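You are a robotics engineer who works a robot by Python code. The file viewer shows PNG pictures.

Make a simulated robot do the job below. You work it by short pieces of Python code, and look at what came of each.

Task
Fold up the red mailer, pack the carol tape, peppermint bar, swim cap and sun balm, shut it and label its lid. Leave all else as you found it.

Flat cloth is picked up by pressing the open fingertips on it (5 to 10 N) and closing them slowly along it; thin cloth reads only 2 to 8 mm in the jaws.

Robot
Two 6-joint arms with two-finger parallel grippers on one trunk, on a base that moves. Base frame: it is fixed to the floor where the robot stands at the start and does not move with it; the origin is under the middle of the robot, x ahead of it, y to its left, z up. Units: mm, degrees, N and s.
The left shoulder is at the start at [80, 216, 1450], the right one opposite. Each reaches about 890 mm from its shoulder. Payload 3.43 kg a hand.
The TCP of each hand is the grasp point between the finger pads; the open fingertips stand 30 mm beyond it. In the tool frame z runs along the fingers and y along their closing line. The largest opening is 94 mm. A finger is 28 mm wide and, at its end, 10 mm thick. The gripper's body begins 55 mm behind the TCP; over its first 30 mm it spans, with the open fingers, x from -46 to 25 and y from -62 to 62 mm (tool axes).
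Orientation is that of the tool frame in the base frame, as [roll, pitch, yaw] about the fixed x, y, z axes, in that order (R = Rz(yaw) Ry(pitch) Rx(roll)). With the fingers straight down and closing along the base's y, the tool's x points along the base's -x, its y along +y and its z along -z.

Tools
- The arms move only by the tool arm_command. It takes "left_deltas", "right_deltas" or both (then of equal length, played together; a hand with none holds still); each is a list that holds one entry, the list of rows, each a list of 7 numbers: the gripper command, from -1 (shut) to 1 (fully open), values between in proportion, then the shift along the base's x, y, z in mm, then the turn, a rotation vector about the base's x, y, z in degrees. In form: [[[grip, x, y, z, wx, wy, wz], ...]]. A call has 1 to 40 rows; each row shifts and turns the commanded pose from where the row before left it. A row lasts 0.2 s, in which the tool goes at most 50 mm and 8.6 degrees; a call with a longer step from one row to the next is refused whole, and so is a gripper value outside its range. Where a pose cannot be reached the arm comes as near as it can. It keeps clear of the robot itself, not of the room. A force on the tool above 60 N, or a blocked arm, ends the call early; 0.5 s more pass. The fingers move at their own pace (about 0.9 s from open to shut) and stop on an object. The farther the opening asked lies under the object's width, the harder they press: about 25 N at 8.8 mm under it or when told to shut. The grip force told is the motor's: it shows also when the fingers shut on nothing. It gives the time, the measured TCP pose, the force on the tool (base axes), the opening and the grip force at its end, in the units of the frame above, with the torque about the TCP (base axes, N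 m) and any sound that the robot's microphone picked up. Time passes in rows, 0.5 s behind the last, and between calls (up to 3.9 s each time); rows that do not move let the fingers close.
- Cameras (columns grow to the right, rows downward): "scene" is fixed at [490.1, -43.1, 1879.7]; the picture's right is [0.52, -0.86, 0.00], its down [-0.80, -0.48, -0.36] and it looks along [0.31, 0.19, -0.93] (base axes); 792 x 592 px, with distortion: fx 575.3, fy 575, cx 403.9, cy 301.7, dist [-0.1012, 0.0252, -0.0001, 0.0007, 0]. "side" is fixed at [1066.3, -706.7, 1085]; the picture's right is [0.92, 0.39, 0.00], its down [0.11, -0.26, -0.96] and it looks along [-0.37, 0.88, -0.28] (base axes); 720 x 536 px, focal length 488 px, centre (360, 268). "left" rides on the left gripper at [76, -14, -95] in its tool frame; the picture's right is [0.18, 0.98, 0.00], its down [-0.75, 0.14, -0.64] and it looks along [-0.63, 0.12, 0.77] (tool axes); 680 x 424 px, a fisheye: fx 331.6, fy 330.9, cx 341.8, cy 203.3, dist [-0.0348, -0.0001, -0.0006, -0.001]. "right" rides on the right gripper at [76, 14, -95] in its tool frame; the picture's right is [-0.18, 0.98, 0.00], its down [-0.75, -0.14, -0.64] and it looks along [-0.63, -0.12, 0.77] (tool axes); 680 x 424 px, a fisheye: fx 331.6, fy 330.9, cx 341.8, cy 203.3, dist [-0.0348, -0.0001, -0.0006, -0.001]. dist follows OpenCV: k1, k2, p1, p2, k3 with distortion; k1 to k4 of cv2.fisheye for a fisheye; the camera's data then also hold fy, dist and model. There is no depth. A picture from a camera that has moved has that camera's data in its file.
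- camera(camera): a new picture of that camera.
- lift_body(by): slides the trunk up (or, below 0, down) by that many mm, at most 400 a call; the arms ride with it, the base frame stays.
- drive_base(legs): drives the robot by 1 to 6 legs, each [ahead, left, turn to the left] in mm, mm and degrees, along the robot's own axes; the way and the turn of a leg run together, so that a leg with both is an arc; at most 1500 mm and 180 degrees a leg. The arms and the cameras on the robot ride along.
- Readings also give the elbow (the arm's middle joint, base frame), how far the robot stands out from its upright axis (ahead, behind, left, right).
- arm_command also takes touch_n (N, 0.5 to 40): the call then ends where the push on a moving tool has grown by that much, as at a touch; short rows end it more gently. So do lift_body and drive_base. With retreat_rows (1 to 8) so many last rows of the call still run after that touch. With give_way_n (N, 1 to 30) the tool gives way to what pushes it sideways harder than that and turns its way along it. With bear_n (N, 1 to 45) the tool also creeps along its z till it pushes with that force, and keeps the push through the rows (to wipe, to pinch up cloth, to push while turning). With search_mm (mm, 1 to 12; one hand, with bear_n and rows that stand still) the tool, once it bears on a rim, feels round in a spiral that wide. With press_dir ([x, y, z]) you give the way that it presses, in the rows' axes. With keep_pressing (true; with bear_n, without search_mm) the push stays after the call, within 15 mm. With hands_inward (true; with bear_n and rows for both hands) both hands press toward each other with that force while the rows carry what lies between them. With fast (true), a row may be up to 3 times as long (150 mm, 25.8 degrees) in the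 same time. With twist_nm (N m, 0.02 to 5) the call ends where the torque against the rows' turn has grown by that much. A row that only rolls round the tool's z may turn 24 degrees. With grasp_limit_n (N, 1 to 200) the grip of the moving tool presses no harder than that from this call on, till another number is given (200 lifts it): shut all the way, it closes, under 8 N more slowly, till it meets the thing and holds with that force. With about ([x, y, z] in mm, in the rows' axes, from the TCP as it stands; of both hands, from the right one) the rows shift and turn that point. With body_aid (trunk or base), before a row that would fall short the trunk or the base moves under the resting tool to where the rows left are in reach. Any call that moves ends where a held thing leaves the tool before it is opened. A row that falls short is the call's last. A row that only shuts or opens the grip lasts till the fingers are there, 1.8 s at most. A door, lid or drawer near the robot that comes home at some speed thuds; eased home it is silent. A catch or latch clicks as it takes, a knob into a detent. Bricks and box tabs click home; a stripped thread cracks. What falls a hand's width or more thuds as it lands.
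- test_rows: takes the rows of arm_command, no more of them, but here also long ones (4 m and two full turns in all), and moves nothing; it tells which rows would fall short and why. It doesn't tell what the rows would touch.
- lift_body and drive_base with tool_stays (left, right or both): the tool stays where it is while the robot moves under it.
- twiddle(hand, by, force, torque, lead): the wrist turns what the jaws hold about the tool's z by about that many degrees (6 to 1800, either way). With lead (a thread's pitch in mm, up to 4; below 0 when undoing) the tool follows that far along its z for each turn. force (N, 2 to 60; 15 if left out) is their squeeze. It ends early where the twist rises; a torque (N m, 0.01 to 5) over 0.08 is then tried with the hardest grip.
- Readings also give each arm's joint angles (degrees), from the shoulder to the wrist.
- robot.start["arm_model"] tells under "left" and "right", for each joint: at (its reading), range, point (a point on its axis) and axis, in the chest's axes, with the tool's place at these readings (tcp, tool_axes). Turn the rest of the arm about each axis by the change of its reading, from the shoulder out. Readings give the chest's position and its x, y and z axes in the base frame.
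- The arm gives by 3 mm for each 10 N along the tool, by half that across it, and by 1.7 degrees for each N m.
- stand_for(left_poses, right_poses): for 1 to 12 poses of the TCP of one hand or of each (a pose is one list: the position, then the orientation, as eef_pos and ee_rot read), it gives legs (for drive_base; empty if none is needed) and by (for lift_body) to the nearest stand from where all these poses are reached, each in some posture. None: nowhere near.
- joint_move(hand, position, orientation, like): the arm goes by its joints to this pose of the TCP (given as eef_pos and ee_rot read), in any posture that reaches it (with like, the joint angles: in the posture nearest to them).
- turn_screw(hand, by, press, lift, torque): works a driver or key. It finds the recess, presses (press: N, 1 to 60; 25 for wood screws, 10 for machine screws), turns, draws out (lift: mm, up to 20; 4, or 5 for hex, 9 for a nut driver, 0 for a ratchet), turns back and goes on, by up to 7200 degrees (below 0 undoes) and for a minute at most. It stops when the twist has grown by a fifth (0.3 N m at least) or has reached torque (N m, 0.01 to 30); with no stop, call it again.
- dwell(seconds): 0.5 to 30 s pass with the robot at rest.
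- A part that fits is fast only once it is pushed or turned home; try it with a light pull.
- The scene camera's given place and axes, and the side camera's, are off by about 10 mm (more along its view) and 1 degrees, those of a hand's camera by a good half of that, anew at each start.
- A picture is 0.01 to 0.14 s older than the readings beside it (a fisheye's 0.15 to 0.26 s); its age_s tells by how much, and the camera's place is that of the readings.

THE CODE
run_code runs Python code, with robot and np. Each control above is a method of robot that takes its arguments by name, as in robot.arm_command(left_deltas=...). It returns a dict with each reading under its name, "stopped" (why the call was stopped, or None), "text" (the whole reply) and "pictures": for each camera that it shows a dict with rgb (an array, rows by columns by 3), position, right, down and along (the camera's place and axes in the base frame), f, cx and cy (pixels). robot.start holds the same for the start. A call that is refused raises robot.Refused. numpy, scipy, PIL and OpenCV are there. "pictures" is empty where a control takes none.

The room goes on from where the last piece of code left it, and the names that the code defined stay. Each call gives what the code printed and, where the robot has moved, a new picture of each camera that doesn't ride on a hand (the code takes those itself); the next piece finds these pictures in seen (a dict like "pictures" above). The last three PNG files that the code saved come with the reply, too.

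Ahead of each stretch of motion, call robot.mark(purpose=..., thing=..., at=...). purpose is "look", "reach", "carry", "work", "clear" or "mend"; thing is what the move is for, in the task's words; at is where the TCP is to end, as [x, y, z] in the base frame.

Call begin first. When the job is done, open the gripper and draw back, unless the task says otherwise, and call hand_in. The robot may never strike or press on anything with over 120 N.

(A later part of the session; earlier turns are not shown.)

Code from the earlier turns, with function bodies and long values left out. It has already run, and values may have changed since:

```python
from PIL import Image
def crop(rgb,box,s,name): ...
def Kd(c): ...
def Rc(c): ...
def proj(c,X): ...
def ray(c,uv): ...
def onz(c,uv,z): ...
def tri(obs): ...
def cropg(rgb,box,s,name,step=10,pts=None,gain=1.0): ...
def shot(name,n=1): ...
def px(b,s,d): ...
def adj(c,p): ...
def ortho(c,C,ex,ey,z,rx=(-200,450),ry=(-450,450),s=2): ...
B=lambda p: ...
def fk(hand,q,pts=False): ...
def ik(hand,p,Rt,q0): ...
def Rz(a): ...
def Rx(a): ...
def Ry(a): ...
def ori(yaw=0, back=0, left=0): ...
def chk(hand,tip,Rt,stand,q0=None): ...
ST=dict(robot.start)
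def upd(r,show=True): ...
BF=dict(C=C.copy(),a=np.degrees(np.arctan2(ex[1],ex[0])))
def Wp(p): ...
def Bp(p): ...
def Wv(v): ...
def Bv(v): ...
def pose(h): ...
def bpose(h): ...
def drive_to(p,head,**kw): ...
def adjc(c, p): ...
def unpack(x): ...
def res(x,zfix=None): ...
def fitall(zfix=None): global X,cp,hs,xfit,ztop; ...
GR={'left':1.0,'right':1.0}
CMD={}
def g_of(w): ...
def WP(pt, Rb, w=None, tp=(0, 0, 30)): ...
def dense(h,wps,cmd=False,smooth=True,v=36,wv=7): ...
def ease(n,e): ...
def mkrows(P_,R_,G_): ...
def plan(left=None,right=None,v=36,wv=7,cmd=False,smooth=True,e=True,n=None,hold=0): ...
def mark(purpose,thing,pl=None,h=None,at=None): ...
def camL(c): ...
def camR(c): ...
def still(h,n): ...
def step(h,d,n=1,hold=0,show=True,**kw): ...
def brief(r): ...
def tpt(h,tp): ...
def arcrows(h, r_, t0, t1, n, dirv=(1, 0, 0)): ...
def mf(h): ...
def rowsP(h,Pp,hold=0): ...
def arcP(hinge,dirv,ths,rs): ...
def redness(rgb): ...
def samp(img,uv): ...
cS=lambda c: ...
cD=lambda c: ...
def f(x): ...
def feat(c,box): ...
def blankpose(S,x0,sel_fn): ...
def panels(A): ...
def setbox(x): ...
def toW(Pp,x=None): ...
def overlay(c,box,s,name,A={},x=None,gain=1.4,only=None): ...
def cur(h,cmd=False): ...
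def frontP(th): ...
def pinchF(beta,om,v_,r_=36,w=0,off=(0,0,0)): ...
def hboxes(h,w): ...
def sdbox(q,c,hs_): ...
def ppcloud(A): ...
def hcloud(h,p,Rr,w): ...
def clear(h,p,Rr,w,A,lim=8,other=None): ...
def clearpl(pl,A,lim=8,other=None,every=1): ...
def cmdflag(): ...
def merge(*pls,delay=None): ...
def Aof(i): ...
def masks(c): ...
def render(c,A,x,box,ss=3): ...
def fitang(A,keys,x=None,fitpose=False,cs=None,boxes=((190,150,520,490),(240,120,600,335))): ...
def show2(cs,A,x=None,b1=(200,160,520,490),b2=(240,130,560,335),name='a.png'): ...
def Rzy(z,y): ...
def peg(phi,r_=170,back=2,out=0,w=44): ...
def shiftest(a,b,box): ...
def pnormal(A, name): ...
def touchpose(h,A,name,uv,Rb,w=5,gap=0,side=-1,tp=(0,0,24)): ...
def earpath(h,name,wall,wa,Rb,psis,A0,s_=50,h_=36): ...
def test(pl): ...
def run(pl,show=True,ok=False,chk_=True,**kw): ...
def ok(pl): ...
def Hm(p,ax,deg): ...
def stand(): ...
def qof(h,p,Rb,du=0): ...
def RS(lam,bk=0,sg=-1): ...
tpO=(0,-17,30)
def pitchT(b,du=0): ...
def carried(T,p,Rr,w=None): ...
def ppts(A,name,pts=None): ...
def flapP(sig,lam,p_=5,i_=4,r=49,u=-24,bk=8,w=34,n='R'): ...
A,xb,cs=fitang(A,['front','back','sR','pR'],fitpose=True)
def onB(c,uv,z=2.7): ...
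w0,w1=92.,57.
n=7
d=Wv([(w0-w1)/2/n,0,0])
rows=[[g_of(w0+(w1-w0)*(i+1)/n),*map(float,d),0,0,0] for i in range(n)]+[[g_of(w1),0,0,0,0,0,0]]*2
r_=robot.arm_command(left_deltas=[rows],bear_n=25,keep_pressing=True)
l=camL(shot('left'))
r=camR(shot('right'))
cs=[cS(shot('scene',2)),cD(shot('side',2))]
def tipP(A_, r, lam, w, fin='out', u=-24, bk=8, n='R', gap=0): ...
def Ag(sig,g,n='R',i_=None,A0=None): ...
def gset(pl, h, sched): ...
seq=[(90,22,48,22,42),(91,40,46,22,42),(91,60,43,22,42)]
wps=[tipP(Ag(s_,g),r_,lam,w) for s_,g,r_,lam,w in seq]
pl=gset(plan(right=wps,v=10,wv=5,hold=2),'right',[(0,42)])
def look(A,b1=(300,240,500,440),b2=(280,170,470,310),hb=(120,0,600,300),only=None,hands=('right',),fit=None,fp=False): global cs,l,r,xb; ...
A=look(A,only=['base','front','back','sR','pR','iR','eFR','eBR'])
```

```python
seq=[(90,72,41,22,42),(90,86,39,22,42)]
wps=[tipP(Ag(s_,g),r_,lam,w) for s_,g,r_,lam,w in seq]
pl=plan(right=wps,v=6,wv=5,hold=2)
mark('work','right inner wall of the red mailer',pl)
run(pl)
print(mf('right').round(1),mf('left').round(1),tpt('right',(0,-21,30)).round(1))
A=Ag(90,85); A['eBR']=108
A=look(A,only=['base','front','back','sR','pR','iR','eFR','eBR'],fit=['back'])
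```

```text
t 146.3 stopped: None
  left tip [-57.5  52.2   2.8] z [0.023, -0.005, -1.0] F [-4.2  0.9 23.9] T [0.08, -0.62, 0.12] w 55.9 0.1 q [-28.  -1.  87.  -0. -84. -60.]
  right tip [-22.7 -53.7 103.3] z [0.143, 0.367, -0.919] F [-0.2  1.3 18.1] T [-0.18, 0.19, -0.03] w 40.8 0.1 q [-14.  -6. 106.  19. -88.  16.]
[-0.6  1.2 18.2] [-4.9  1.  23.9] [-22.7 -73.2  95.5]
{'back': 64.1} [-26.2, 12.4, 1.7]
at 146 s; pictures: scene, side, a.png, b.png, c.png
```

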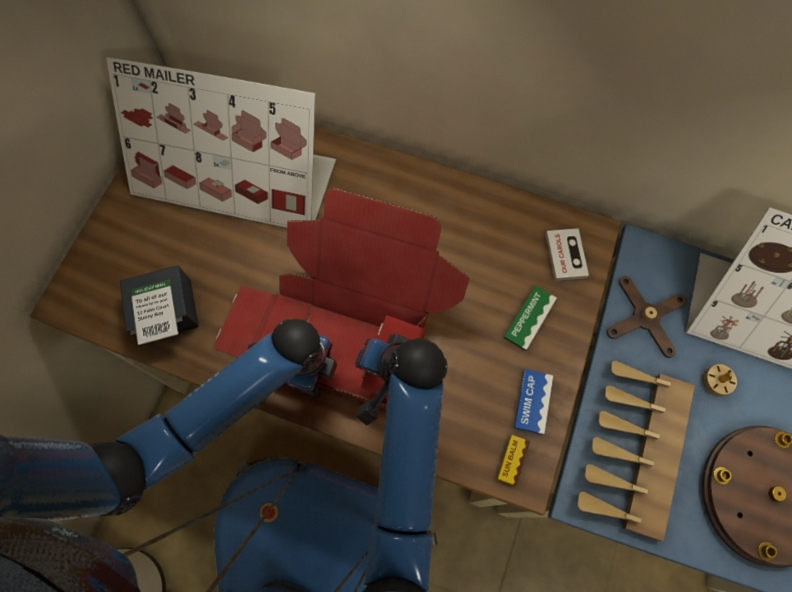

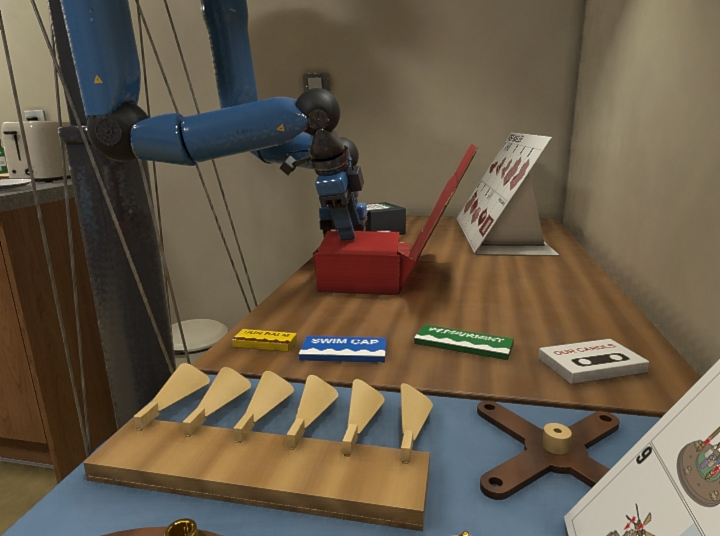

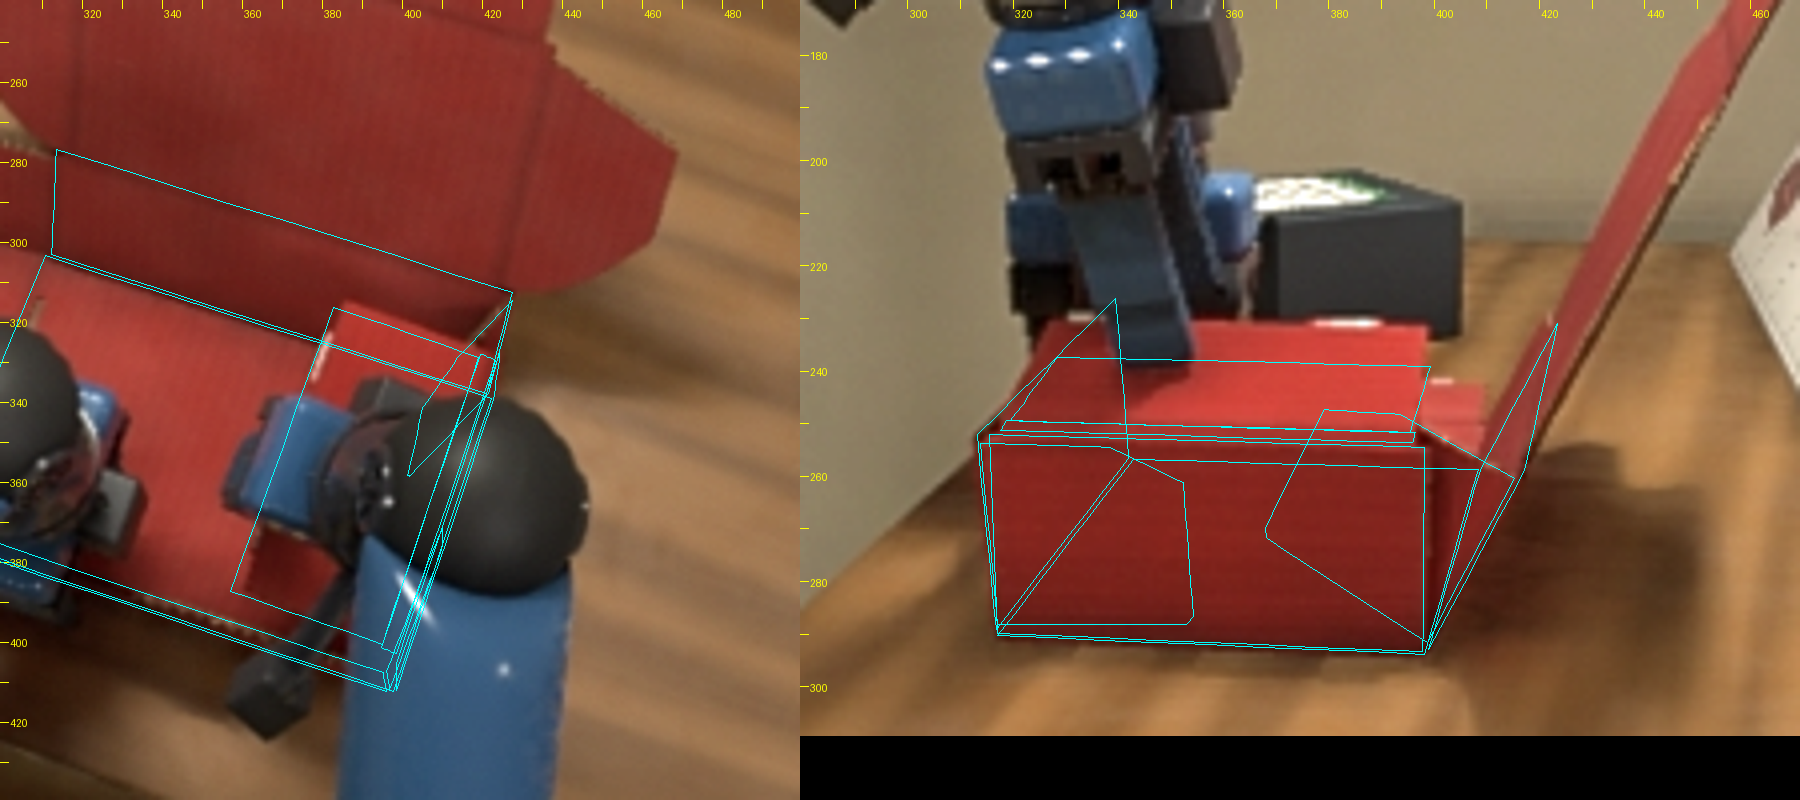

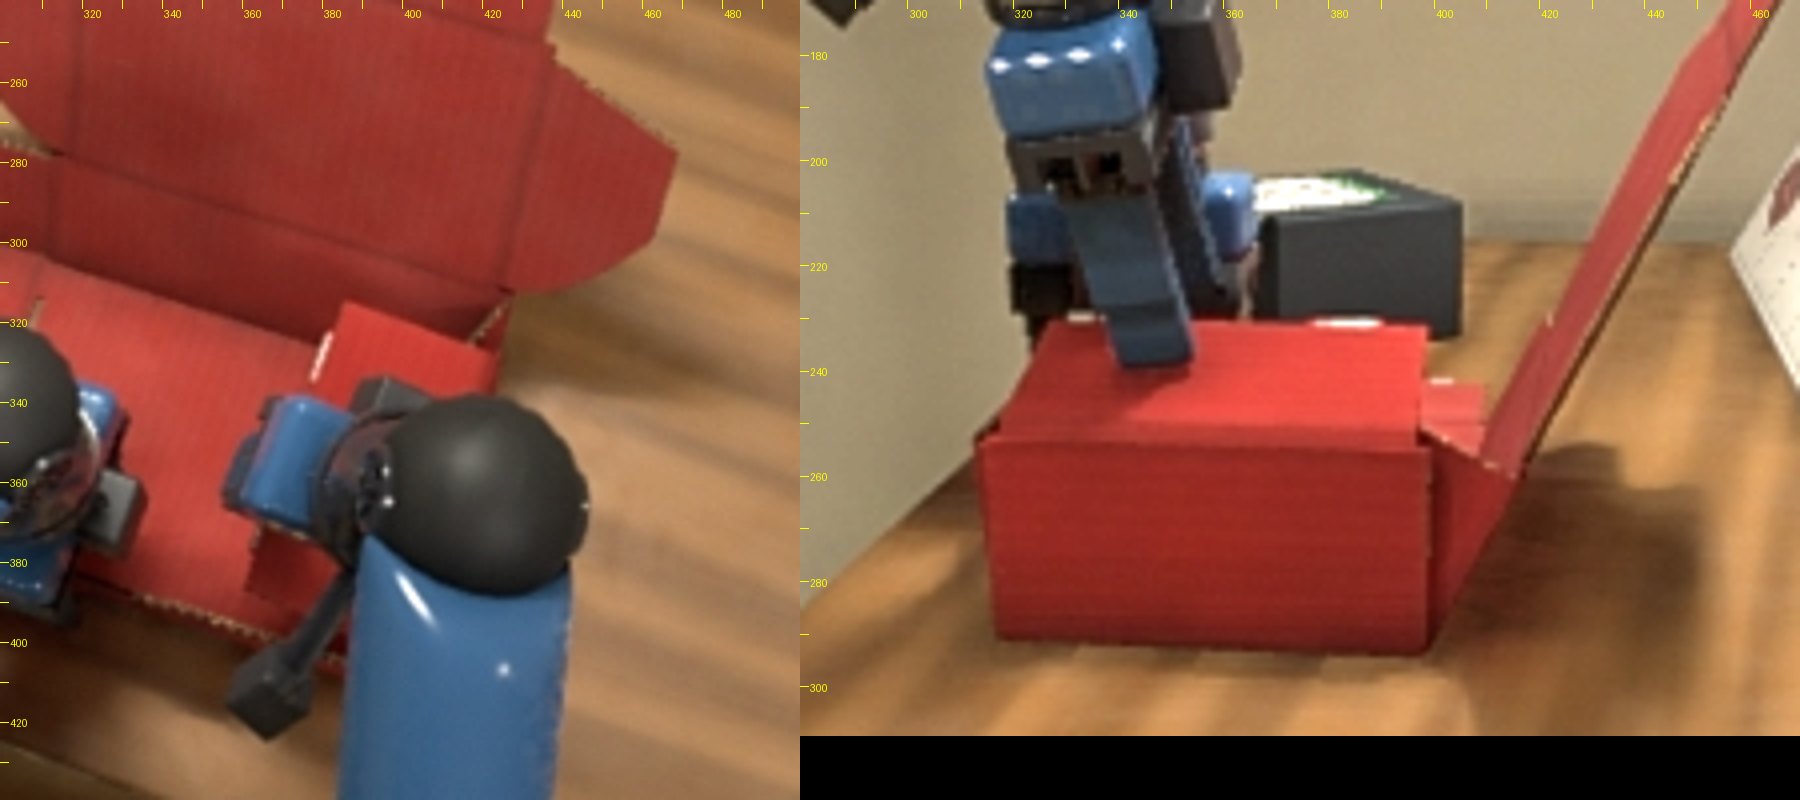

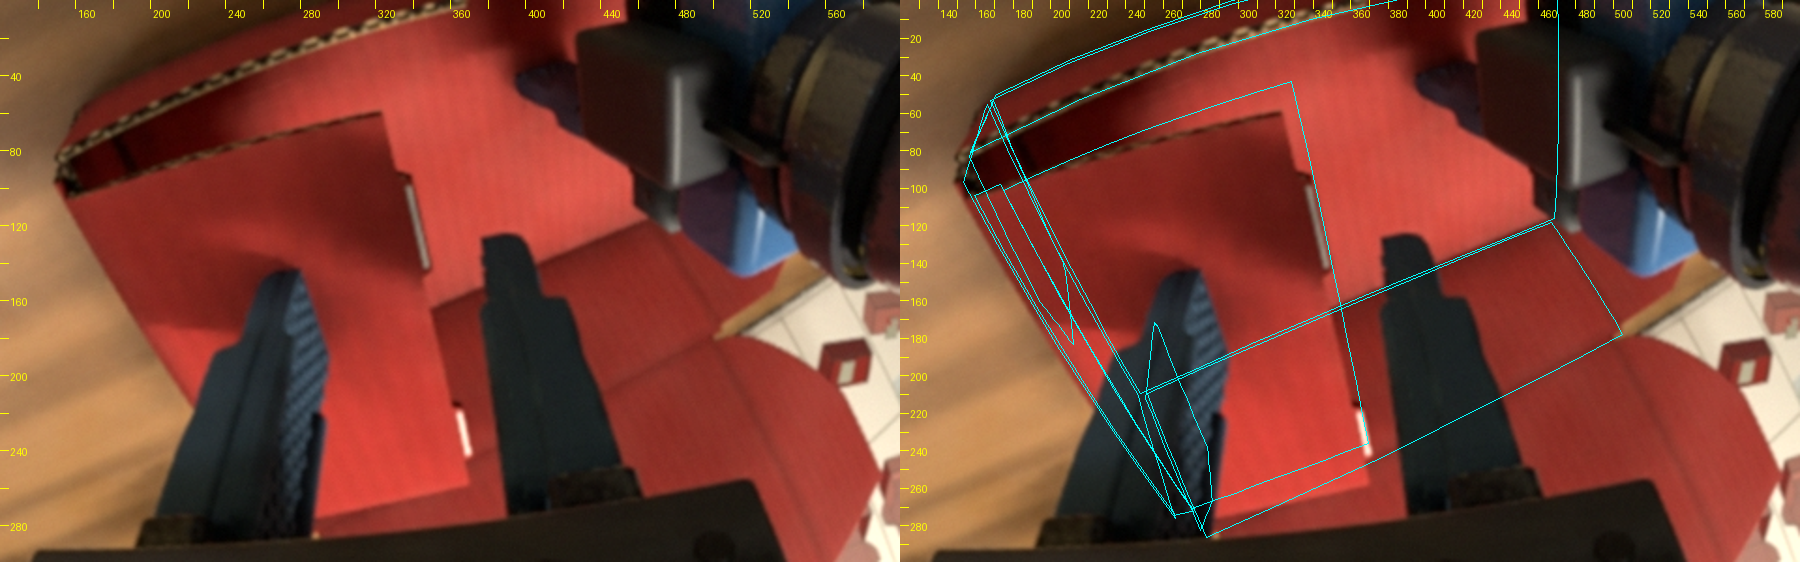

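```python
A=Ag(90,75); A['eBR']=108; A['back']=64.3
S_,D_=cs
cropg(S_['rgb'],(100,240,240,370),6,'a.png',gain=1.8)
for nm_,a_,b_ in [('card top right',(314,92),(552,138)),('card bottom right',(311,226),(478,252))]:
    X_=tri([(S_,a_),(D_,b_)]); print(nm_,Bp(np.ravel(X_[0] if isinstance(X_,tuple) else X_)).round())
print('card bottom left',onB(S_,(131,193),0).round())
def pinBL(th,beta=42,s_=50,h_=50,w=30,back=0):
    Rb=ori(-90,-(90-th),90-beta); p=ppts({**A,'back':th,'eBL':0},'eBL',[(76.5+h_,115.5+s_)])[0]
    return (p-back*Rb[:,2],Rb,w)
for beta in(35,42,50):
    for th in(64.3,89):
        w_=pinBL(th,beta); hc=hcloud('left',*w_)
        print(beta,th,w_[0].round(),qof('left',w_[0],w_[1]),clear('left',*w_,{**A,'back':th},16),'cam',hc['cam'].min(0).round(),hc['cam'].max(0).round(),'wrist',hc['wrist'].max(0).round())
```

```text
card top right [379. 194. 263.]
card bottom right [237. 181.   6.]
card bottom left [193. 601.   0.]
35 64.3 [ 99. 166.  47.] (array([  13.,   40.,   12.,   48.,  -84., -106.]), 32) [(11, 'fing+', 'eBL'), (11, 'tip+', 'table')] cam [ 61. 280.  23.] [104. 319.  70.] wrist [211. 390. 221.]
35 89 [ 79. 166.  53.] (array([  16.,   26.,   36.,   53.,  -85., -120.]), 0) [(11, 'fing-', 'eBL')] cam [ 49. 280.  25.] [ 78. 319.  65.] wrist [122. 390. 227.]
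42 64.3 [ 99. 166.  47.] (array([  12.,   41.,   12.,   42.,  -84., -104.]), 26) [(9, 'tip+', 'table'), (11, 'conn', 'wL'), (11, 'fing+', 'eBL')] cam [ 68. 279.  38.] [111. 319.  85.] wrist [220. 375. 240.]
42 89 [ 79. 166.  53.] (array([  14.,   22.,   47.,   47.,  -85., -113.]), 0) [(11, 'conn', 'wL'), (11, 'fing-', 'eBL')] cam [ 49. 279.  41.] [ 78. 319.  82.] wrist [122. 375. 248.]
50 64.3 [ 99. 166.  47.] (array([   9.,   43.,   12.,   36.,  -83., -101.]), 20) [(1, 'conn', 'wL'), (8, 'tip+', 'table'), (11, 'fing+', 'eBL')] cam [ 76. 277.  54.] [119. 316. 102.] wrist [228. 354. 258.]
50 89 [ 79. 166.  53.] (array([  11.,   19.,   56.,   39.,  -85., -107.]), 0) [(1, 'conn', 'wL'), (11, 'fing-', 'eBL')] cam [ 50. 277.  60.] [ 78. 316. 100.] wrist [122. 354. 267.]
at 146 s; pictures: a.png
```

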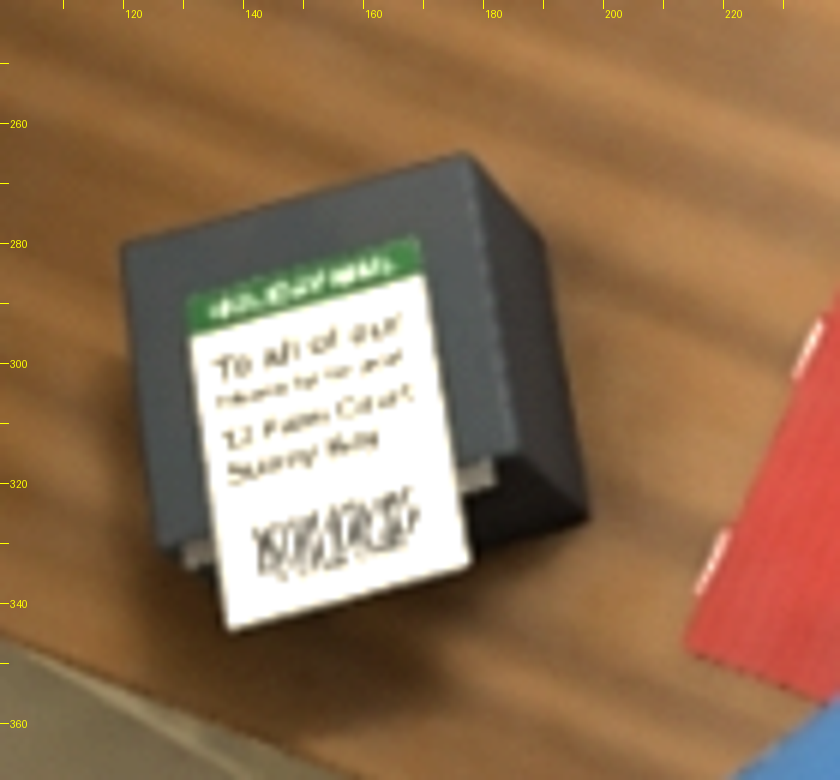

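```python
print('dispenser foot',onB(S_,(190,280),0).round(),onB(S_,(198,326),0).round())
for dz in(40,60,80):
    print('dz',dz)
    for beta in(38,45):
        for th,bk_ in((64.3,45),(64.3,0),(89,0)):
            w_=pinBL(th,beta,back=bk_); print('  ',beta,th,bk_,qof('left',w_[0]+[0,0,dz],w_[1]))
    for nm_,w_ in(('R now',bpose('right')),('R vert',WP((-24,-85,85),RS(0,8))),('R low',WP((-24,-117,35),RS(0,0))),('L flap87',flapP(87,22,n='L')),('L flap45',flapP(45,42,n='L')),('L flap7',flapP(7,60,n='L'))):
        print('  ',nm_,qof('right' if nm_[0]=='R' else 'left',w_[0]+[0,0,dz],w_[1]))
print({k:ST[k] for k in ST if 'stand' in k or 'elbow' in k})
```

```text
dispenser foot [ 45. 378.   0.] [-41. 319.   0.]
dz 40
   38 64.3 45 (array([  16.,   46.,   12.,   44.,  -94., -103.]), 10)
   38 64.3 0 (array([  13.,   43.,   12.,   46.,  -90., -103.]), 10)
   38 89 0 (array([  15.,   19.,   57.,   50.,  -92., -108.]), 0)
   45 64.3 45 (array([  14.,   47.,   12.,   39.,  -93., -101.]), 4)
   45 64.3 0 (array([  11.,   44.,   12.,   40.,  -89., -101.]), 5)
   45 89 0 (array([  13.,   18.,   63.,   44.,  -92., -104.]), 0)
   R now (array([-14.,  -4., 112.,  19., -94.,  18.]), 0)
   R vert (array([ -23.,   -2.,  110.,   -3., -100.,   21.]), 0)
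   R low (array([-16.,   1.,  98.,   0., -99.,  15.]), 0)
   L flap87 (array([  -4.,   -5.,  120.,   21., -103.,   14.]), 0)
   L flap45 (array([  24.,   -4.,  105.,   44., -106.,   -9.]), 0)
   L flap7 (array([  37.,    6.,   69.,   53., -105.,  -31.]), 0)
dz 60
   38 64.3 45 (array([  16.,   47.,   12.,   44.,  -96., -102.]), 1)
   38 64.3 0 (array([  13.,   44.,   12.,   46.,  -92., -102.]), 1)
   38 89 0 (array([  15.,   18.,   63.,   50.,  -95., -105.]), 0)
   45 64.3 45 (array([  14.,   41.,   29.,   40., -102.,  -95.]), 0)
   45 64.3 0 (array([ 11.,  39.,  27.,  41., -97., -95.]), 0)
   45 89 0 (array([  13.,   17.,   68.,   44.,  -95., -101.]), 0)
   R now (array([-14.,  -4., 115.,  19., -98.,  19.]), 0)
   R vert (array([ -23.,   -1.,  112.,   -3., -104.,   21.]), 0)
   R low (array([ -16.,    1.,  102.,    0., -102.,   15.]), 0)
   L flap87 (array([  -4.,   -4.,  123.,   22., -106.,   16.]), 0)
   L flap45 (array([  24.,   -4.,  109.,   44., -108.,   -6.]), 0)
   L flap7 (array([  37.,    5.,   75.,   54., -107.,  -27.]), 0)
dz 80
   38 64.3 45 (array([  16.,   39.,   32.,   46., -105.,  -94.]), 0)
   38 64.3 0 (array([  13.,   36.,   33.,   47., -101.,  -93.]), 0)
   38 89 0 (array([  15.,   17.,   68.,   50.,  -98., -102.]), 0)
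   45 64.3 45 (array([  14.,   38.,   39.,   41., -107.,  -90.]), 0)
   45 64.3 0 (array([  11.,   35.,   39.,   41., -103.,  -90.]), 0)
   45 89 0 (array([ 13.,  16.,  73.,  44., -98., -98.]), 0)
   R now (array([ -14.,   -3.,  118.,   20., -101.,   20.]), 0)
   R vert (array([ -23.,   -0.,  115.,   -3., -107.,   20.]), 0)
   R low (array([ -16.,    1.,  105.,    0., -106.,   15.]), 0)
   L flap87 (array([  -4.,   -3.,  125.,   22., -110.,   17.]), 0)
   L flap45 (array([  24.,   -3.,  112.,   45., -111.,   -4.]), 0)
   L flap7 (array([  37.,    4.,   79.,   55., -109.,  -24.]), 0)
{'left_elbow': [322.3, 307.6, 1074.8], 'right_elbow': [385.8, -105.6, 1076.9], 'stands out': [453.0, 381.0, 360.0, 353.0]}
at 146 s; pictures: none, as the robot has not moved
```

```python
DZ=72; BETA=43
pre=pinBL(64.5,BETA,w=36,back=58); pre_up=(pre[0]+[0,0,DZ],pre[1],36)
p0,R0_=bpose('left')
wl=[(p0+[-1,2,45],R0_,None),(p0+[2,14,95],R0_,None),WP((20,150,140),ori(-90,-10,22)),pre_up]
plL=gset(plan(left=wl,v=40,wv=7),'left',[(0,66),(5,36)])
pr,Rr_=cur('right')
plR=plan(right=[(pr+[0,0,5],Rr_,None)],n=2,e=False)
pl=merge(plL,plR)
print(len(pl['rows']['left']),ok(pl)); clearpl(plL,{**A,'front':83},10)
for z_ in(54,36,18,0): print(z_,clear('left',pre[0]+[0,0,z_],pre[1],36,A,25))
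for b_ in(40,20,0): print(b_,clear('left',*pinBL(64.5,BETA,w=36,back=b_),A,15))
```

```text
12 True
left 0 [-57.  52.  -4.] [(-5, 'tip-', 'table'), (-4, 'tip+', 'base'), (-3, 'fing-', 'front')]
left 1 [-58.  52.  13.] [(2, 'fing-', 'front')]
left 2 [-58.  55.  53.] [(3, 'fing-', 'front')]
left 11 [101. 186. 138.] [(8, 'tip+', 'wL')]
left 12 [107. 186. 137.] [(4, 'tip+', 'wL')]
54 [(7, 'tip+', 'wL')]
36 [(14, 'tip+', 'wL')]
18 [(23, 'tip+', 'eBL'), (24, 'tip+', 'wL')]
0 [(19, 'tip+', 'eBL')]
40 []
20 [(14, 'fing+', 'eBL')]
0 [(8, 'tip+', 'table'), (10, 'conn', 'wL'), (14, 'fing+', 'eBL')]
at 146 s; pictures: scene, side
```

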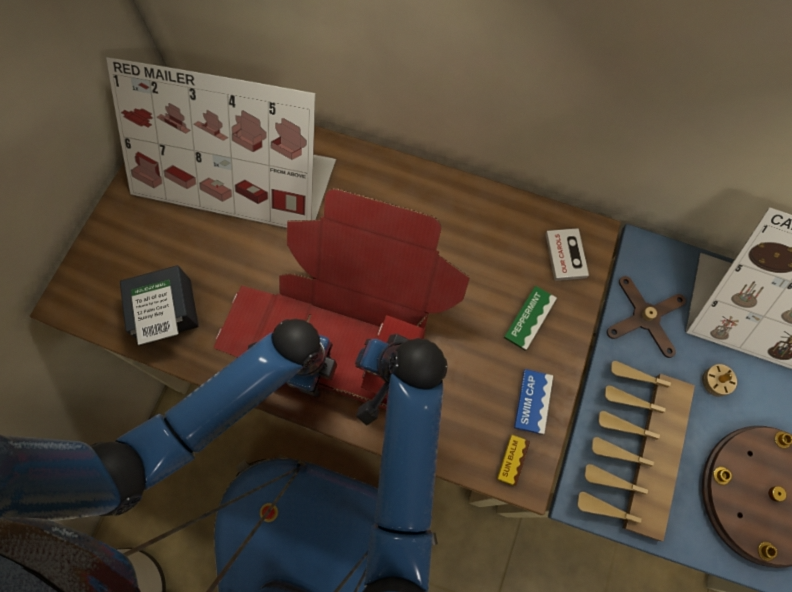

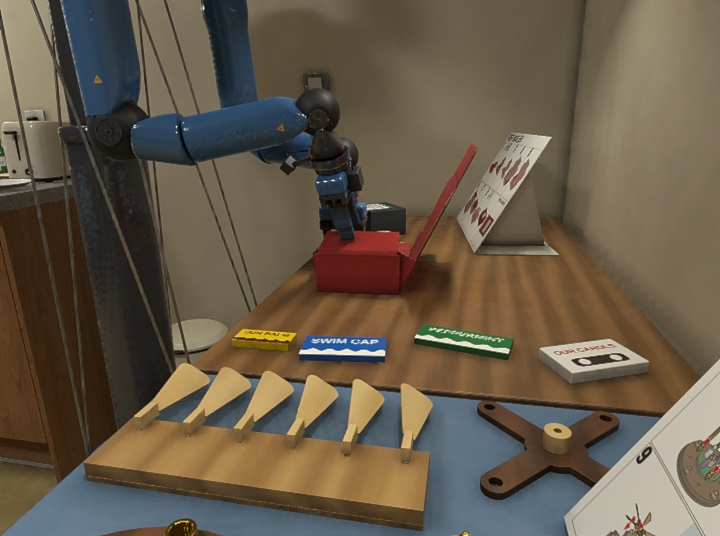

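```python
pre=(pinBL(64.5,BETA,w=36,back=50)[0]+[0,17,0],pre[1],36); pre_up=(pre[0]+[0,0,DZ],pre[1],36)
wl=[(p0+[-2,2,45],R0_,None),(p0+[0,14,95],R0_,None),WP((20,155,138),ori(-90,-10,22)),pre_up]
plL=gset(plan(left=wl,v=38,wv=7),'left',[(1,68),(5,36)])
pl=merge(plL,plR); clearpl(plL,{**A,'front':83},12)
mark('reach','back wall of the red mailer',pl,'left')
run(pl)
print(Bv(ST['right_ft_force']).round(1),tpt('right',(0,-21,30)).round(1))
mark('reach','back wall of the red mailer',at=pre[0])
upd(robot.lift_body(by=-DZ,tool_stays='right')); CMD.clear()
print(Bv(ST['right_ft_force']).round(1),tpt('right',(0,-21,30)).round(1),bpose('left')[0].round(1),pre[0].round(1),stand())
A['front']=82
A=look(A,b1=(230,200,500,440),b2=(260,130,500,310),fit=['back','front'],fp=True,hands=('left','right'),hb=(40,0,640,330))
```

```text
left 0 [-57.  52.  -4.] [(-5, 'tip-', 'table'), (-4, 'tip+', 'base'), (-3, 'fing-', 'front')]
left 1 [-58.  52.  13.] [(-2, 'fing-', 'front'), (11, 'tip+', 'base'), (12, 'tip-', 'table')]
left 2 [-59.  54.  51.] [(4, 'fing-', 'front')]
t 149.7 stopped: None
  left tip [106.2 197.9 128.6] z [-0.318, -0.727, -0.609] F [-0.1 -0.1  0.9] T [0.0, -0.03, -0.01] w 35.9 0.2 q [  17.   43.   25.   40. -104.  -98.]
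  right tip [-24.  -53.4 102.5] z [0.134, 0.368, -0.92] F [-2.7  1.3  7.6] T [-0.09, 0.19, -0.1] w 41.5 0.1 q [-14.  -6. 106.  19. -88.  16.]
[-2.7  1.3  7.6] [-24.1 -72.8  94.7]
t 151.4 stopped: None
  left tip [105.6 198.4  55.6] z [-0.319, -0.727, -0.609] F [ 0.3  0.  -0.8] T [0.01, 0.02, 0.0] w 35.9 0.1 q [  17.   43.   26.   40. -104.  -98.]
  right tip [-23.9 -53.6 102.2] z [0.134, 0.368, -0.92] F [-2.3  1.   7. ] T [-0.06, 0.21, -0.09] w 41.5 0.1 q [ -14.   -4.  117.   20. -100.   20.]
[-2.3  1.   7. ] [-24.  -73.1  94.4] [115.2 220.2  73.9] [113.9 219.1  78. ] (np.float64(-442.85294250334147), np.float64(8.14594264665794), np.float64(1367.8607034557283))
{'back': 64.7, 'front': 86.3} [-26.1, 11.5, 1.9]
at 151 s; pictures: scene, side, a.png, b.png, c.png
```

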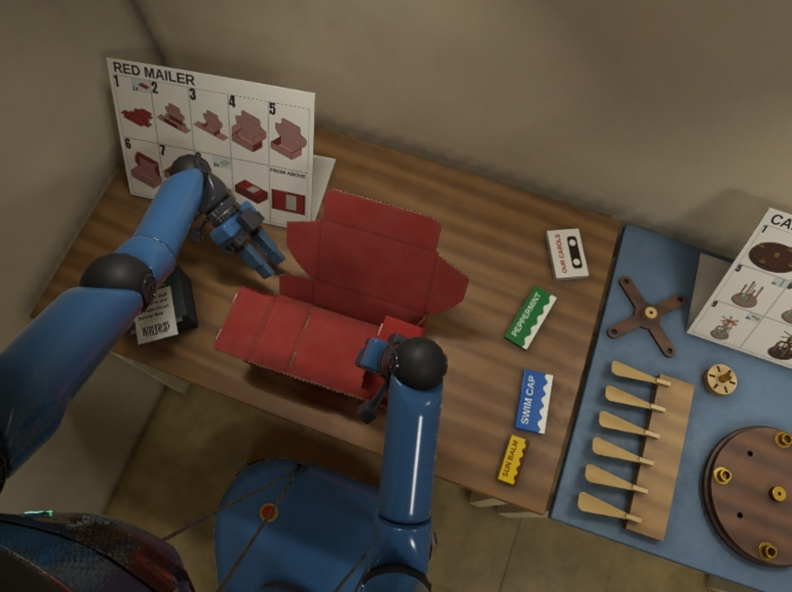

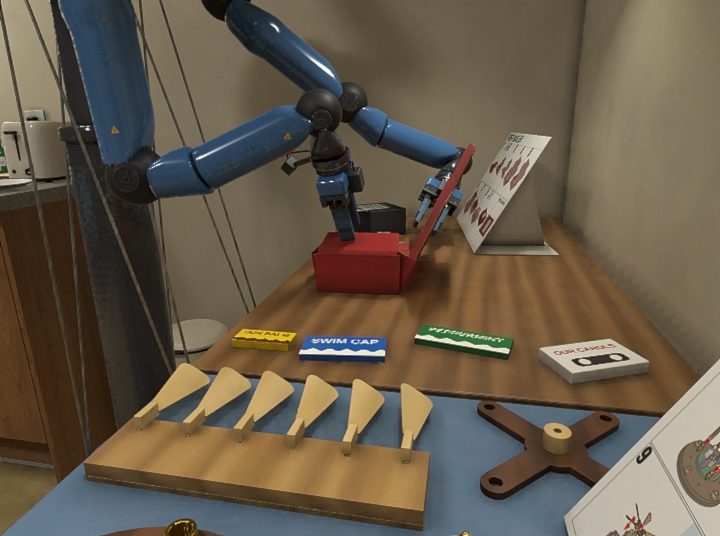

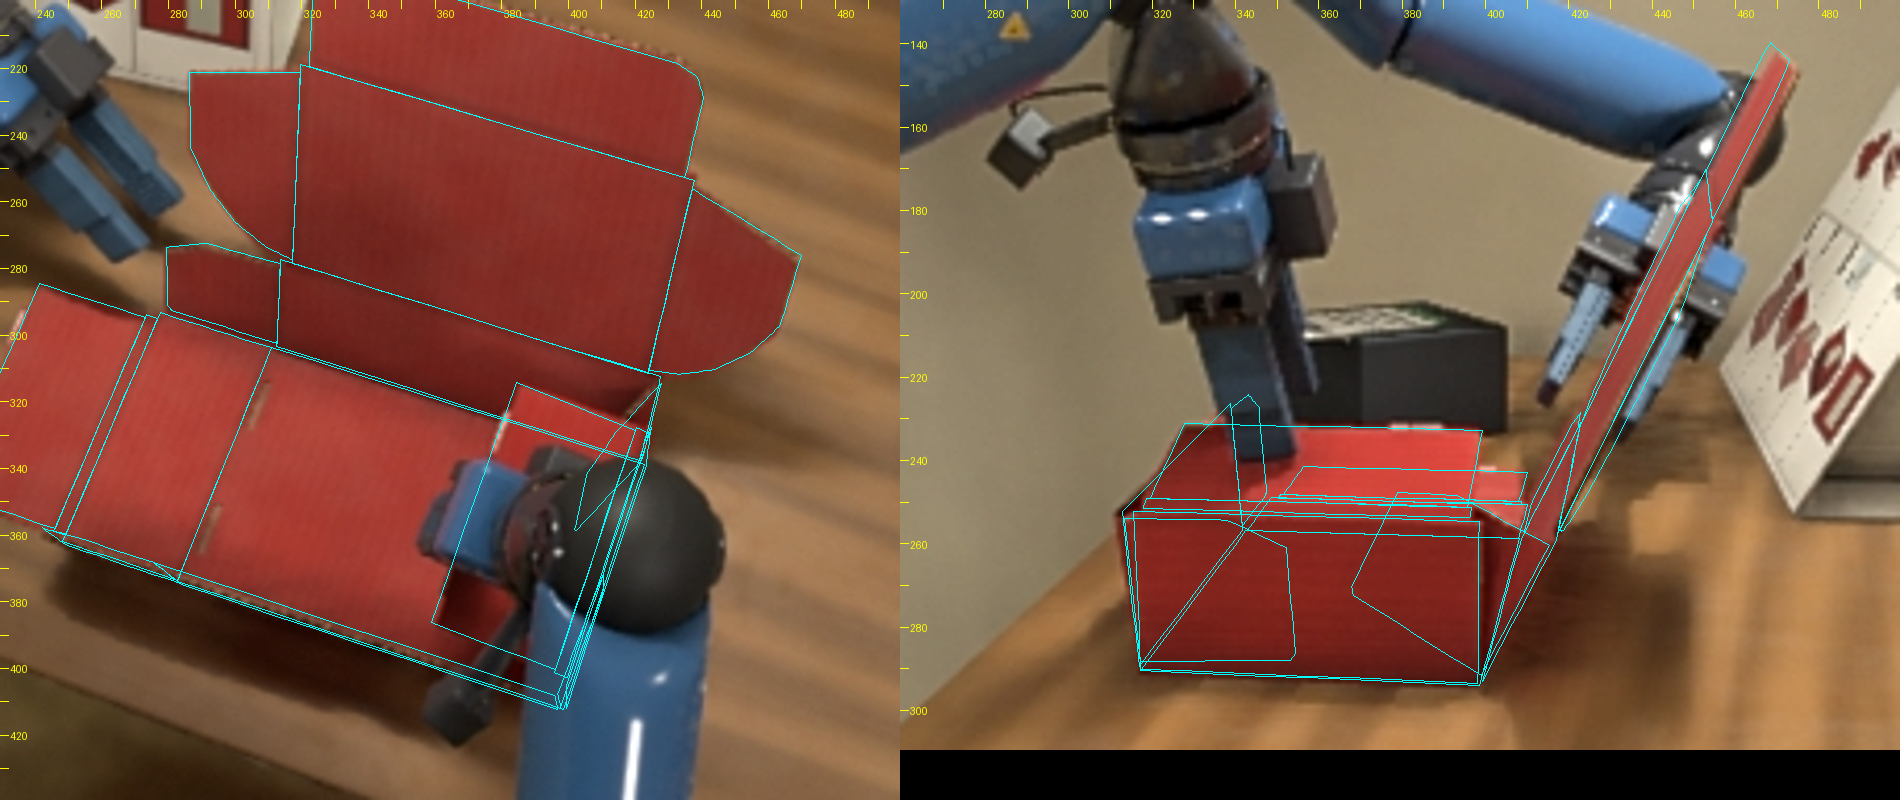

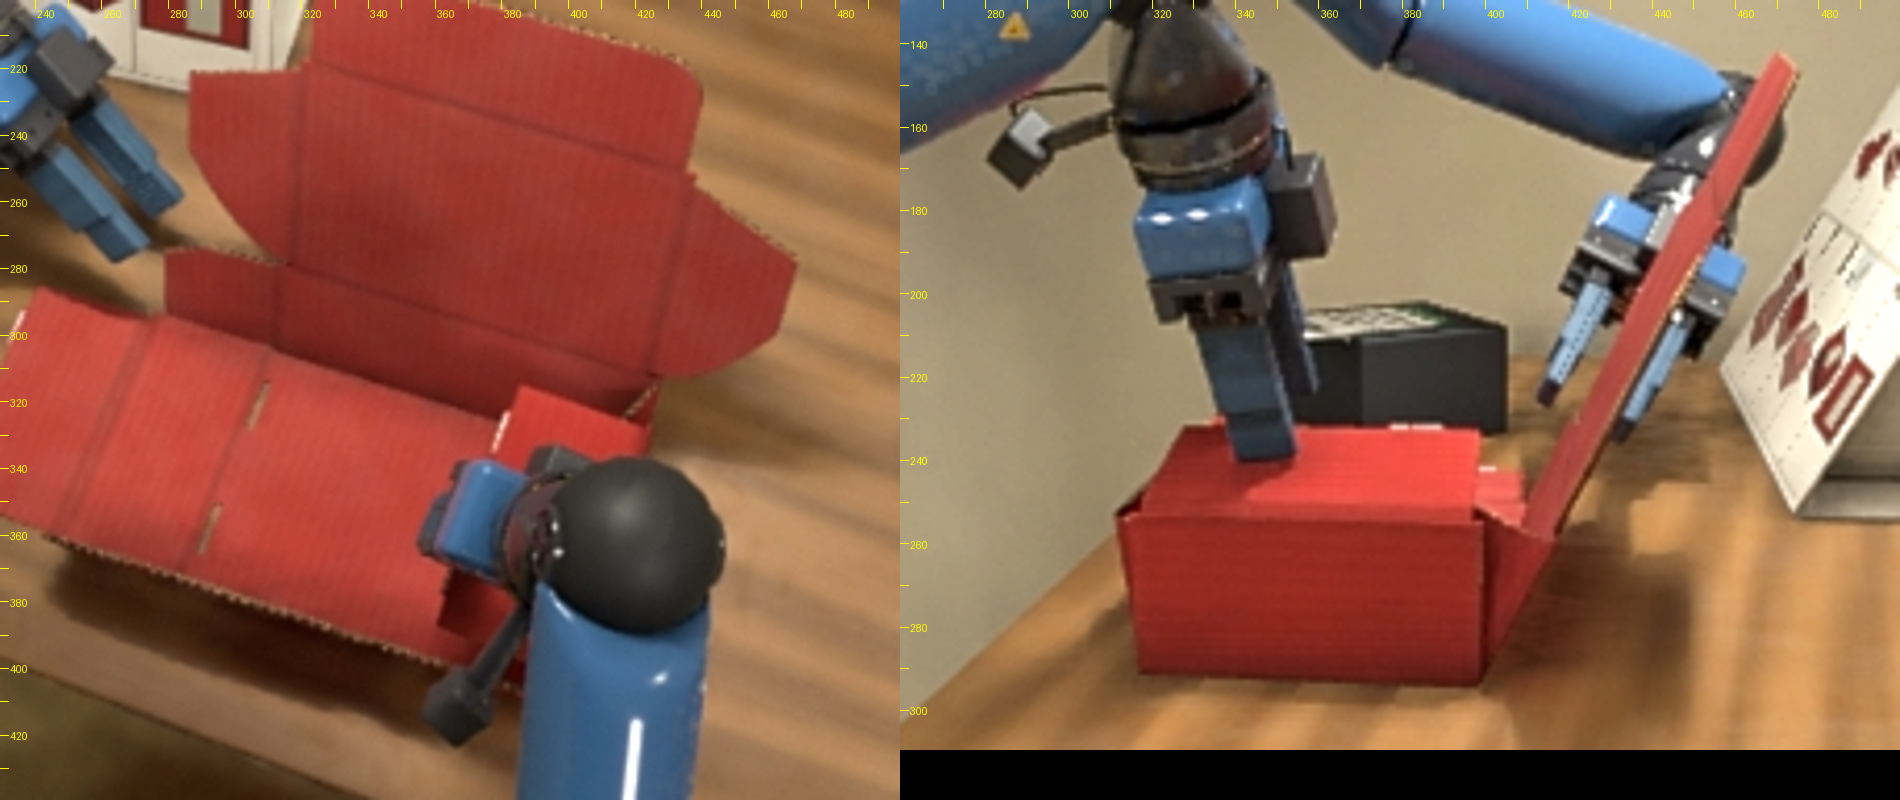

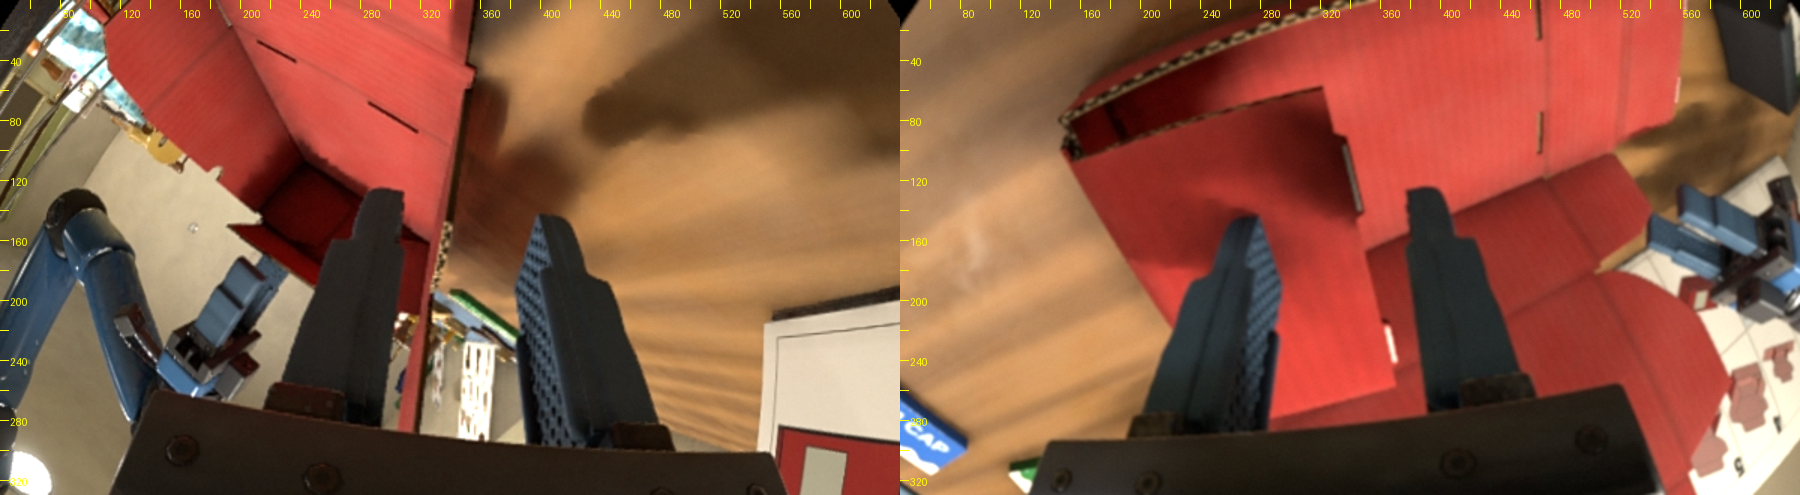

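```python
A['front']=84
overlay(l,(180,0,460,300),4,'a.png',A,xb,gain=1.7)
cropg(l['rgb'],(180,0,460,300),4,'b.png',gain=2.4)
```

```text
at 151 s; pictures: a.png, b.png
```

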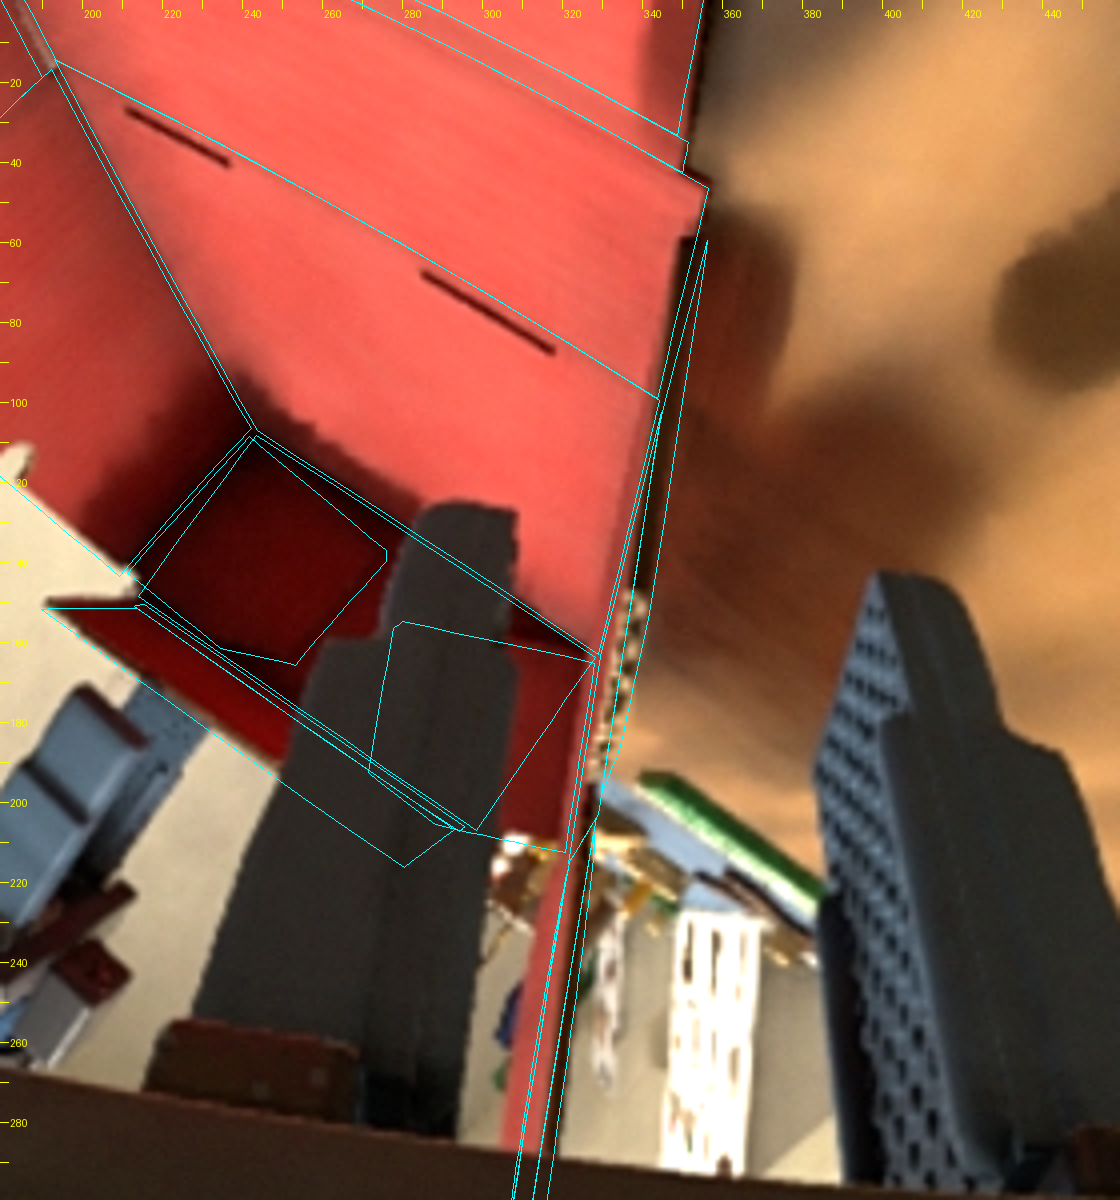

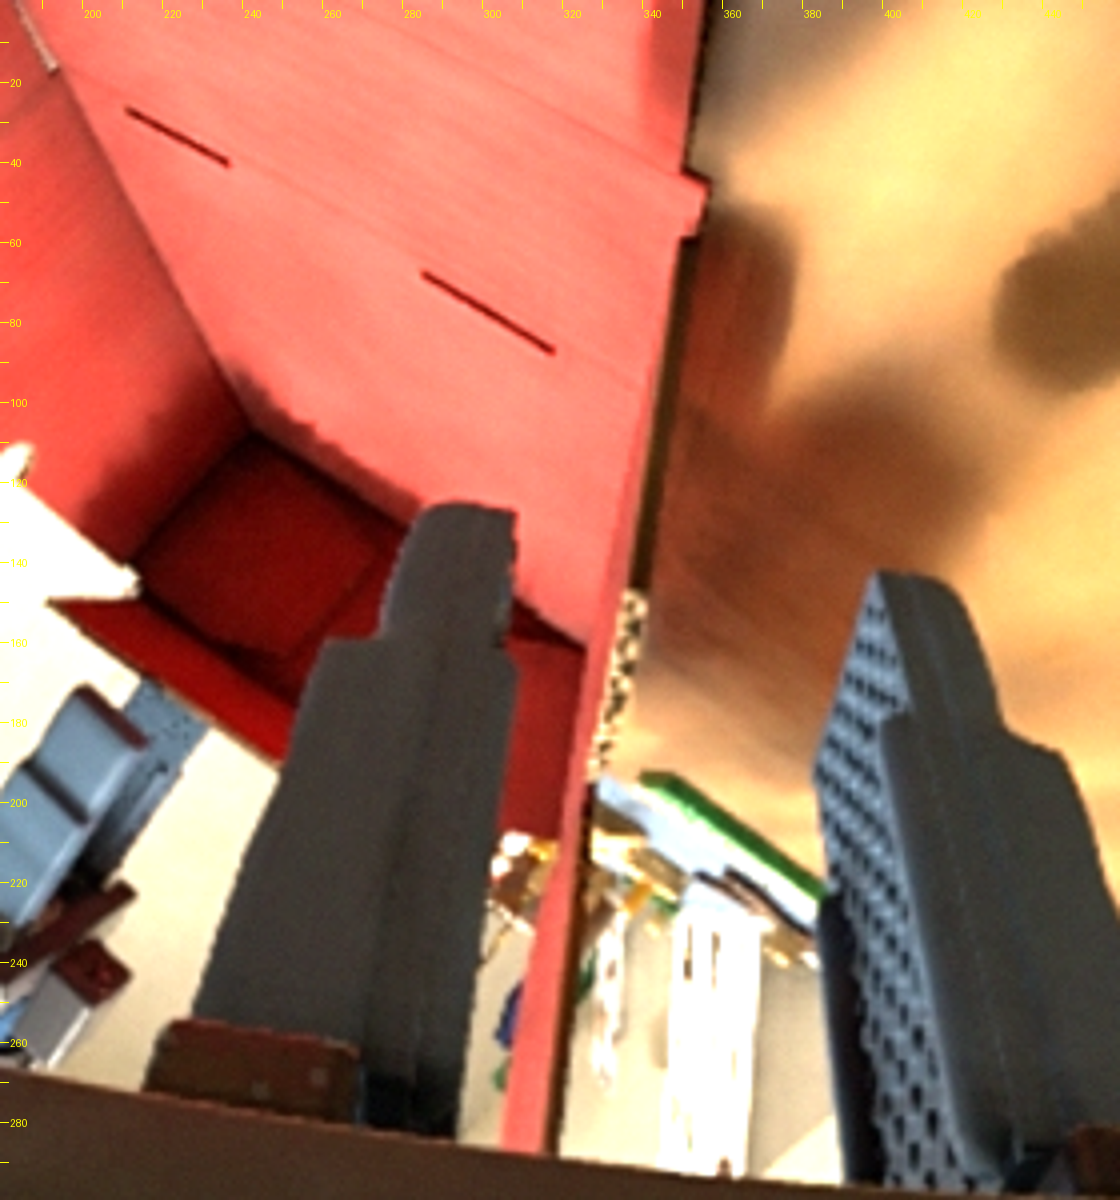

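```python
setbox(xb)
nn=pnormal({'back':64.7},'back')
g0=pinBL(64.7,BETA,w=36); g0=(g0[0]+1.8*nn,g0[1],36)
g1=(g0[0]-30*g0[1][:,2]+[0,4,0],g0[1],36)
pl=gset(plan(left=[g1,g0],v=22,hold=0),'left',[(2,22)])
pl['rows']['left']+= [[g_of(22),0,0,0,0,0,0],[-1.,0,0,0,0,0,0],[-1.,0,0,0,0,0,0]]
print(len(pl['rows']['left']))
mark('reach','back wall of the red mailer',pl)
run(pl); GR['left']=-1.
print(mf('left').round(1),mf('right').round(1))
l=camL(shot('left')); cropg(l['rgb'],(180,0,460,300),3,'b.png',gain=2)
```

```text
8
t 153.5 stopped: None
  left tip [ 89.1 144.8  29.7] z [-0.29, -0.733, -0.615] F [-0.9 -0.4  0. ] T [-0.04, 0.02, -0.06] w 6.5 24.9 q [  12.   33.   39.   43. -102.  -91.]
  right tip [-23.  -52.8 102.8] z [0.136, 0.367, -0.92] F [-2.5  0.8  6.5] T [-0.1, 0.16, -0.04] w 41.5 0.0 q [ -14.   -4.  117.   20. -100.   20.]
[-0.1  0.2  0.2] [-2.7  0.9  7.2]
at 154 s; pictures: scene, side, b.png
```

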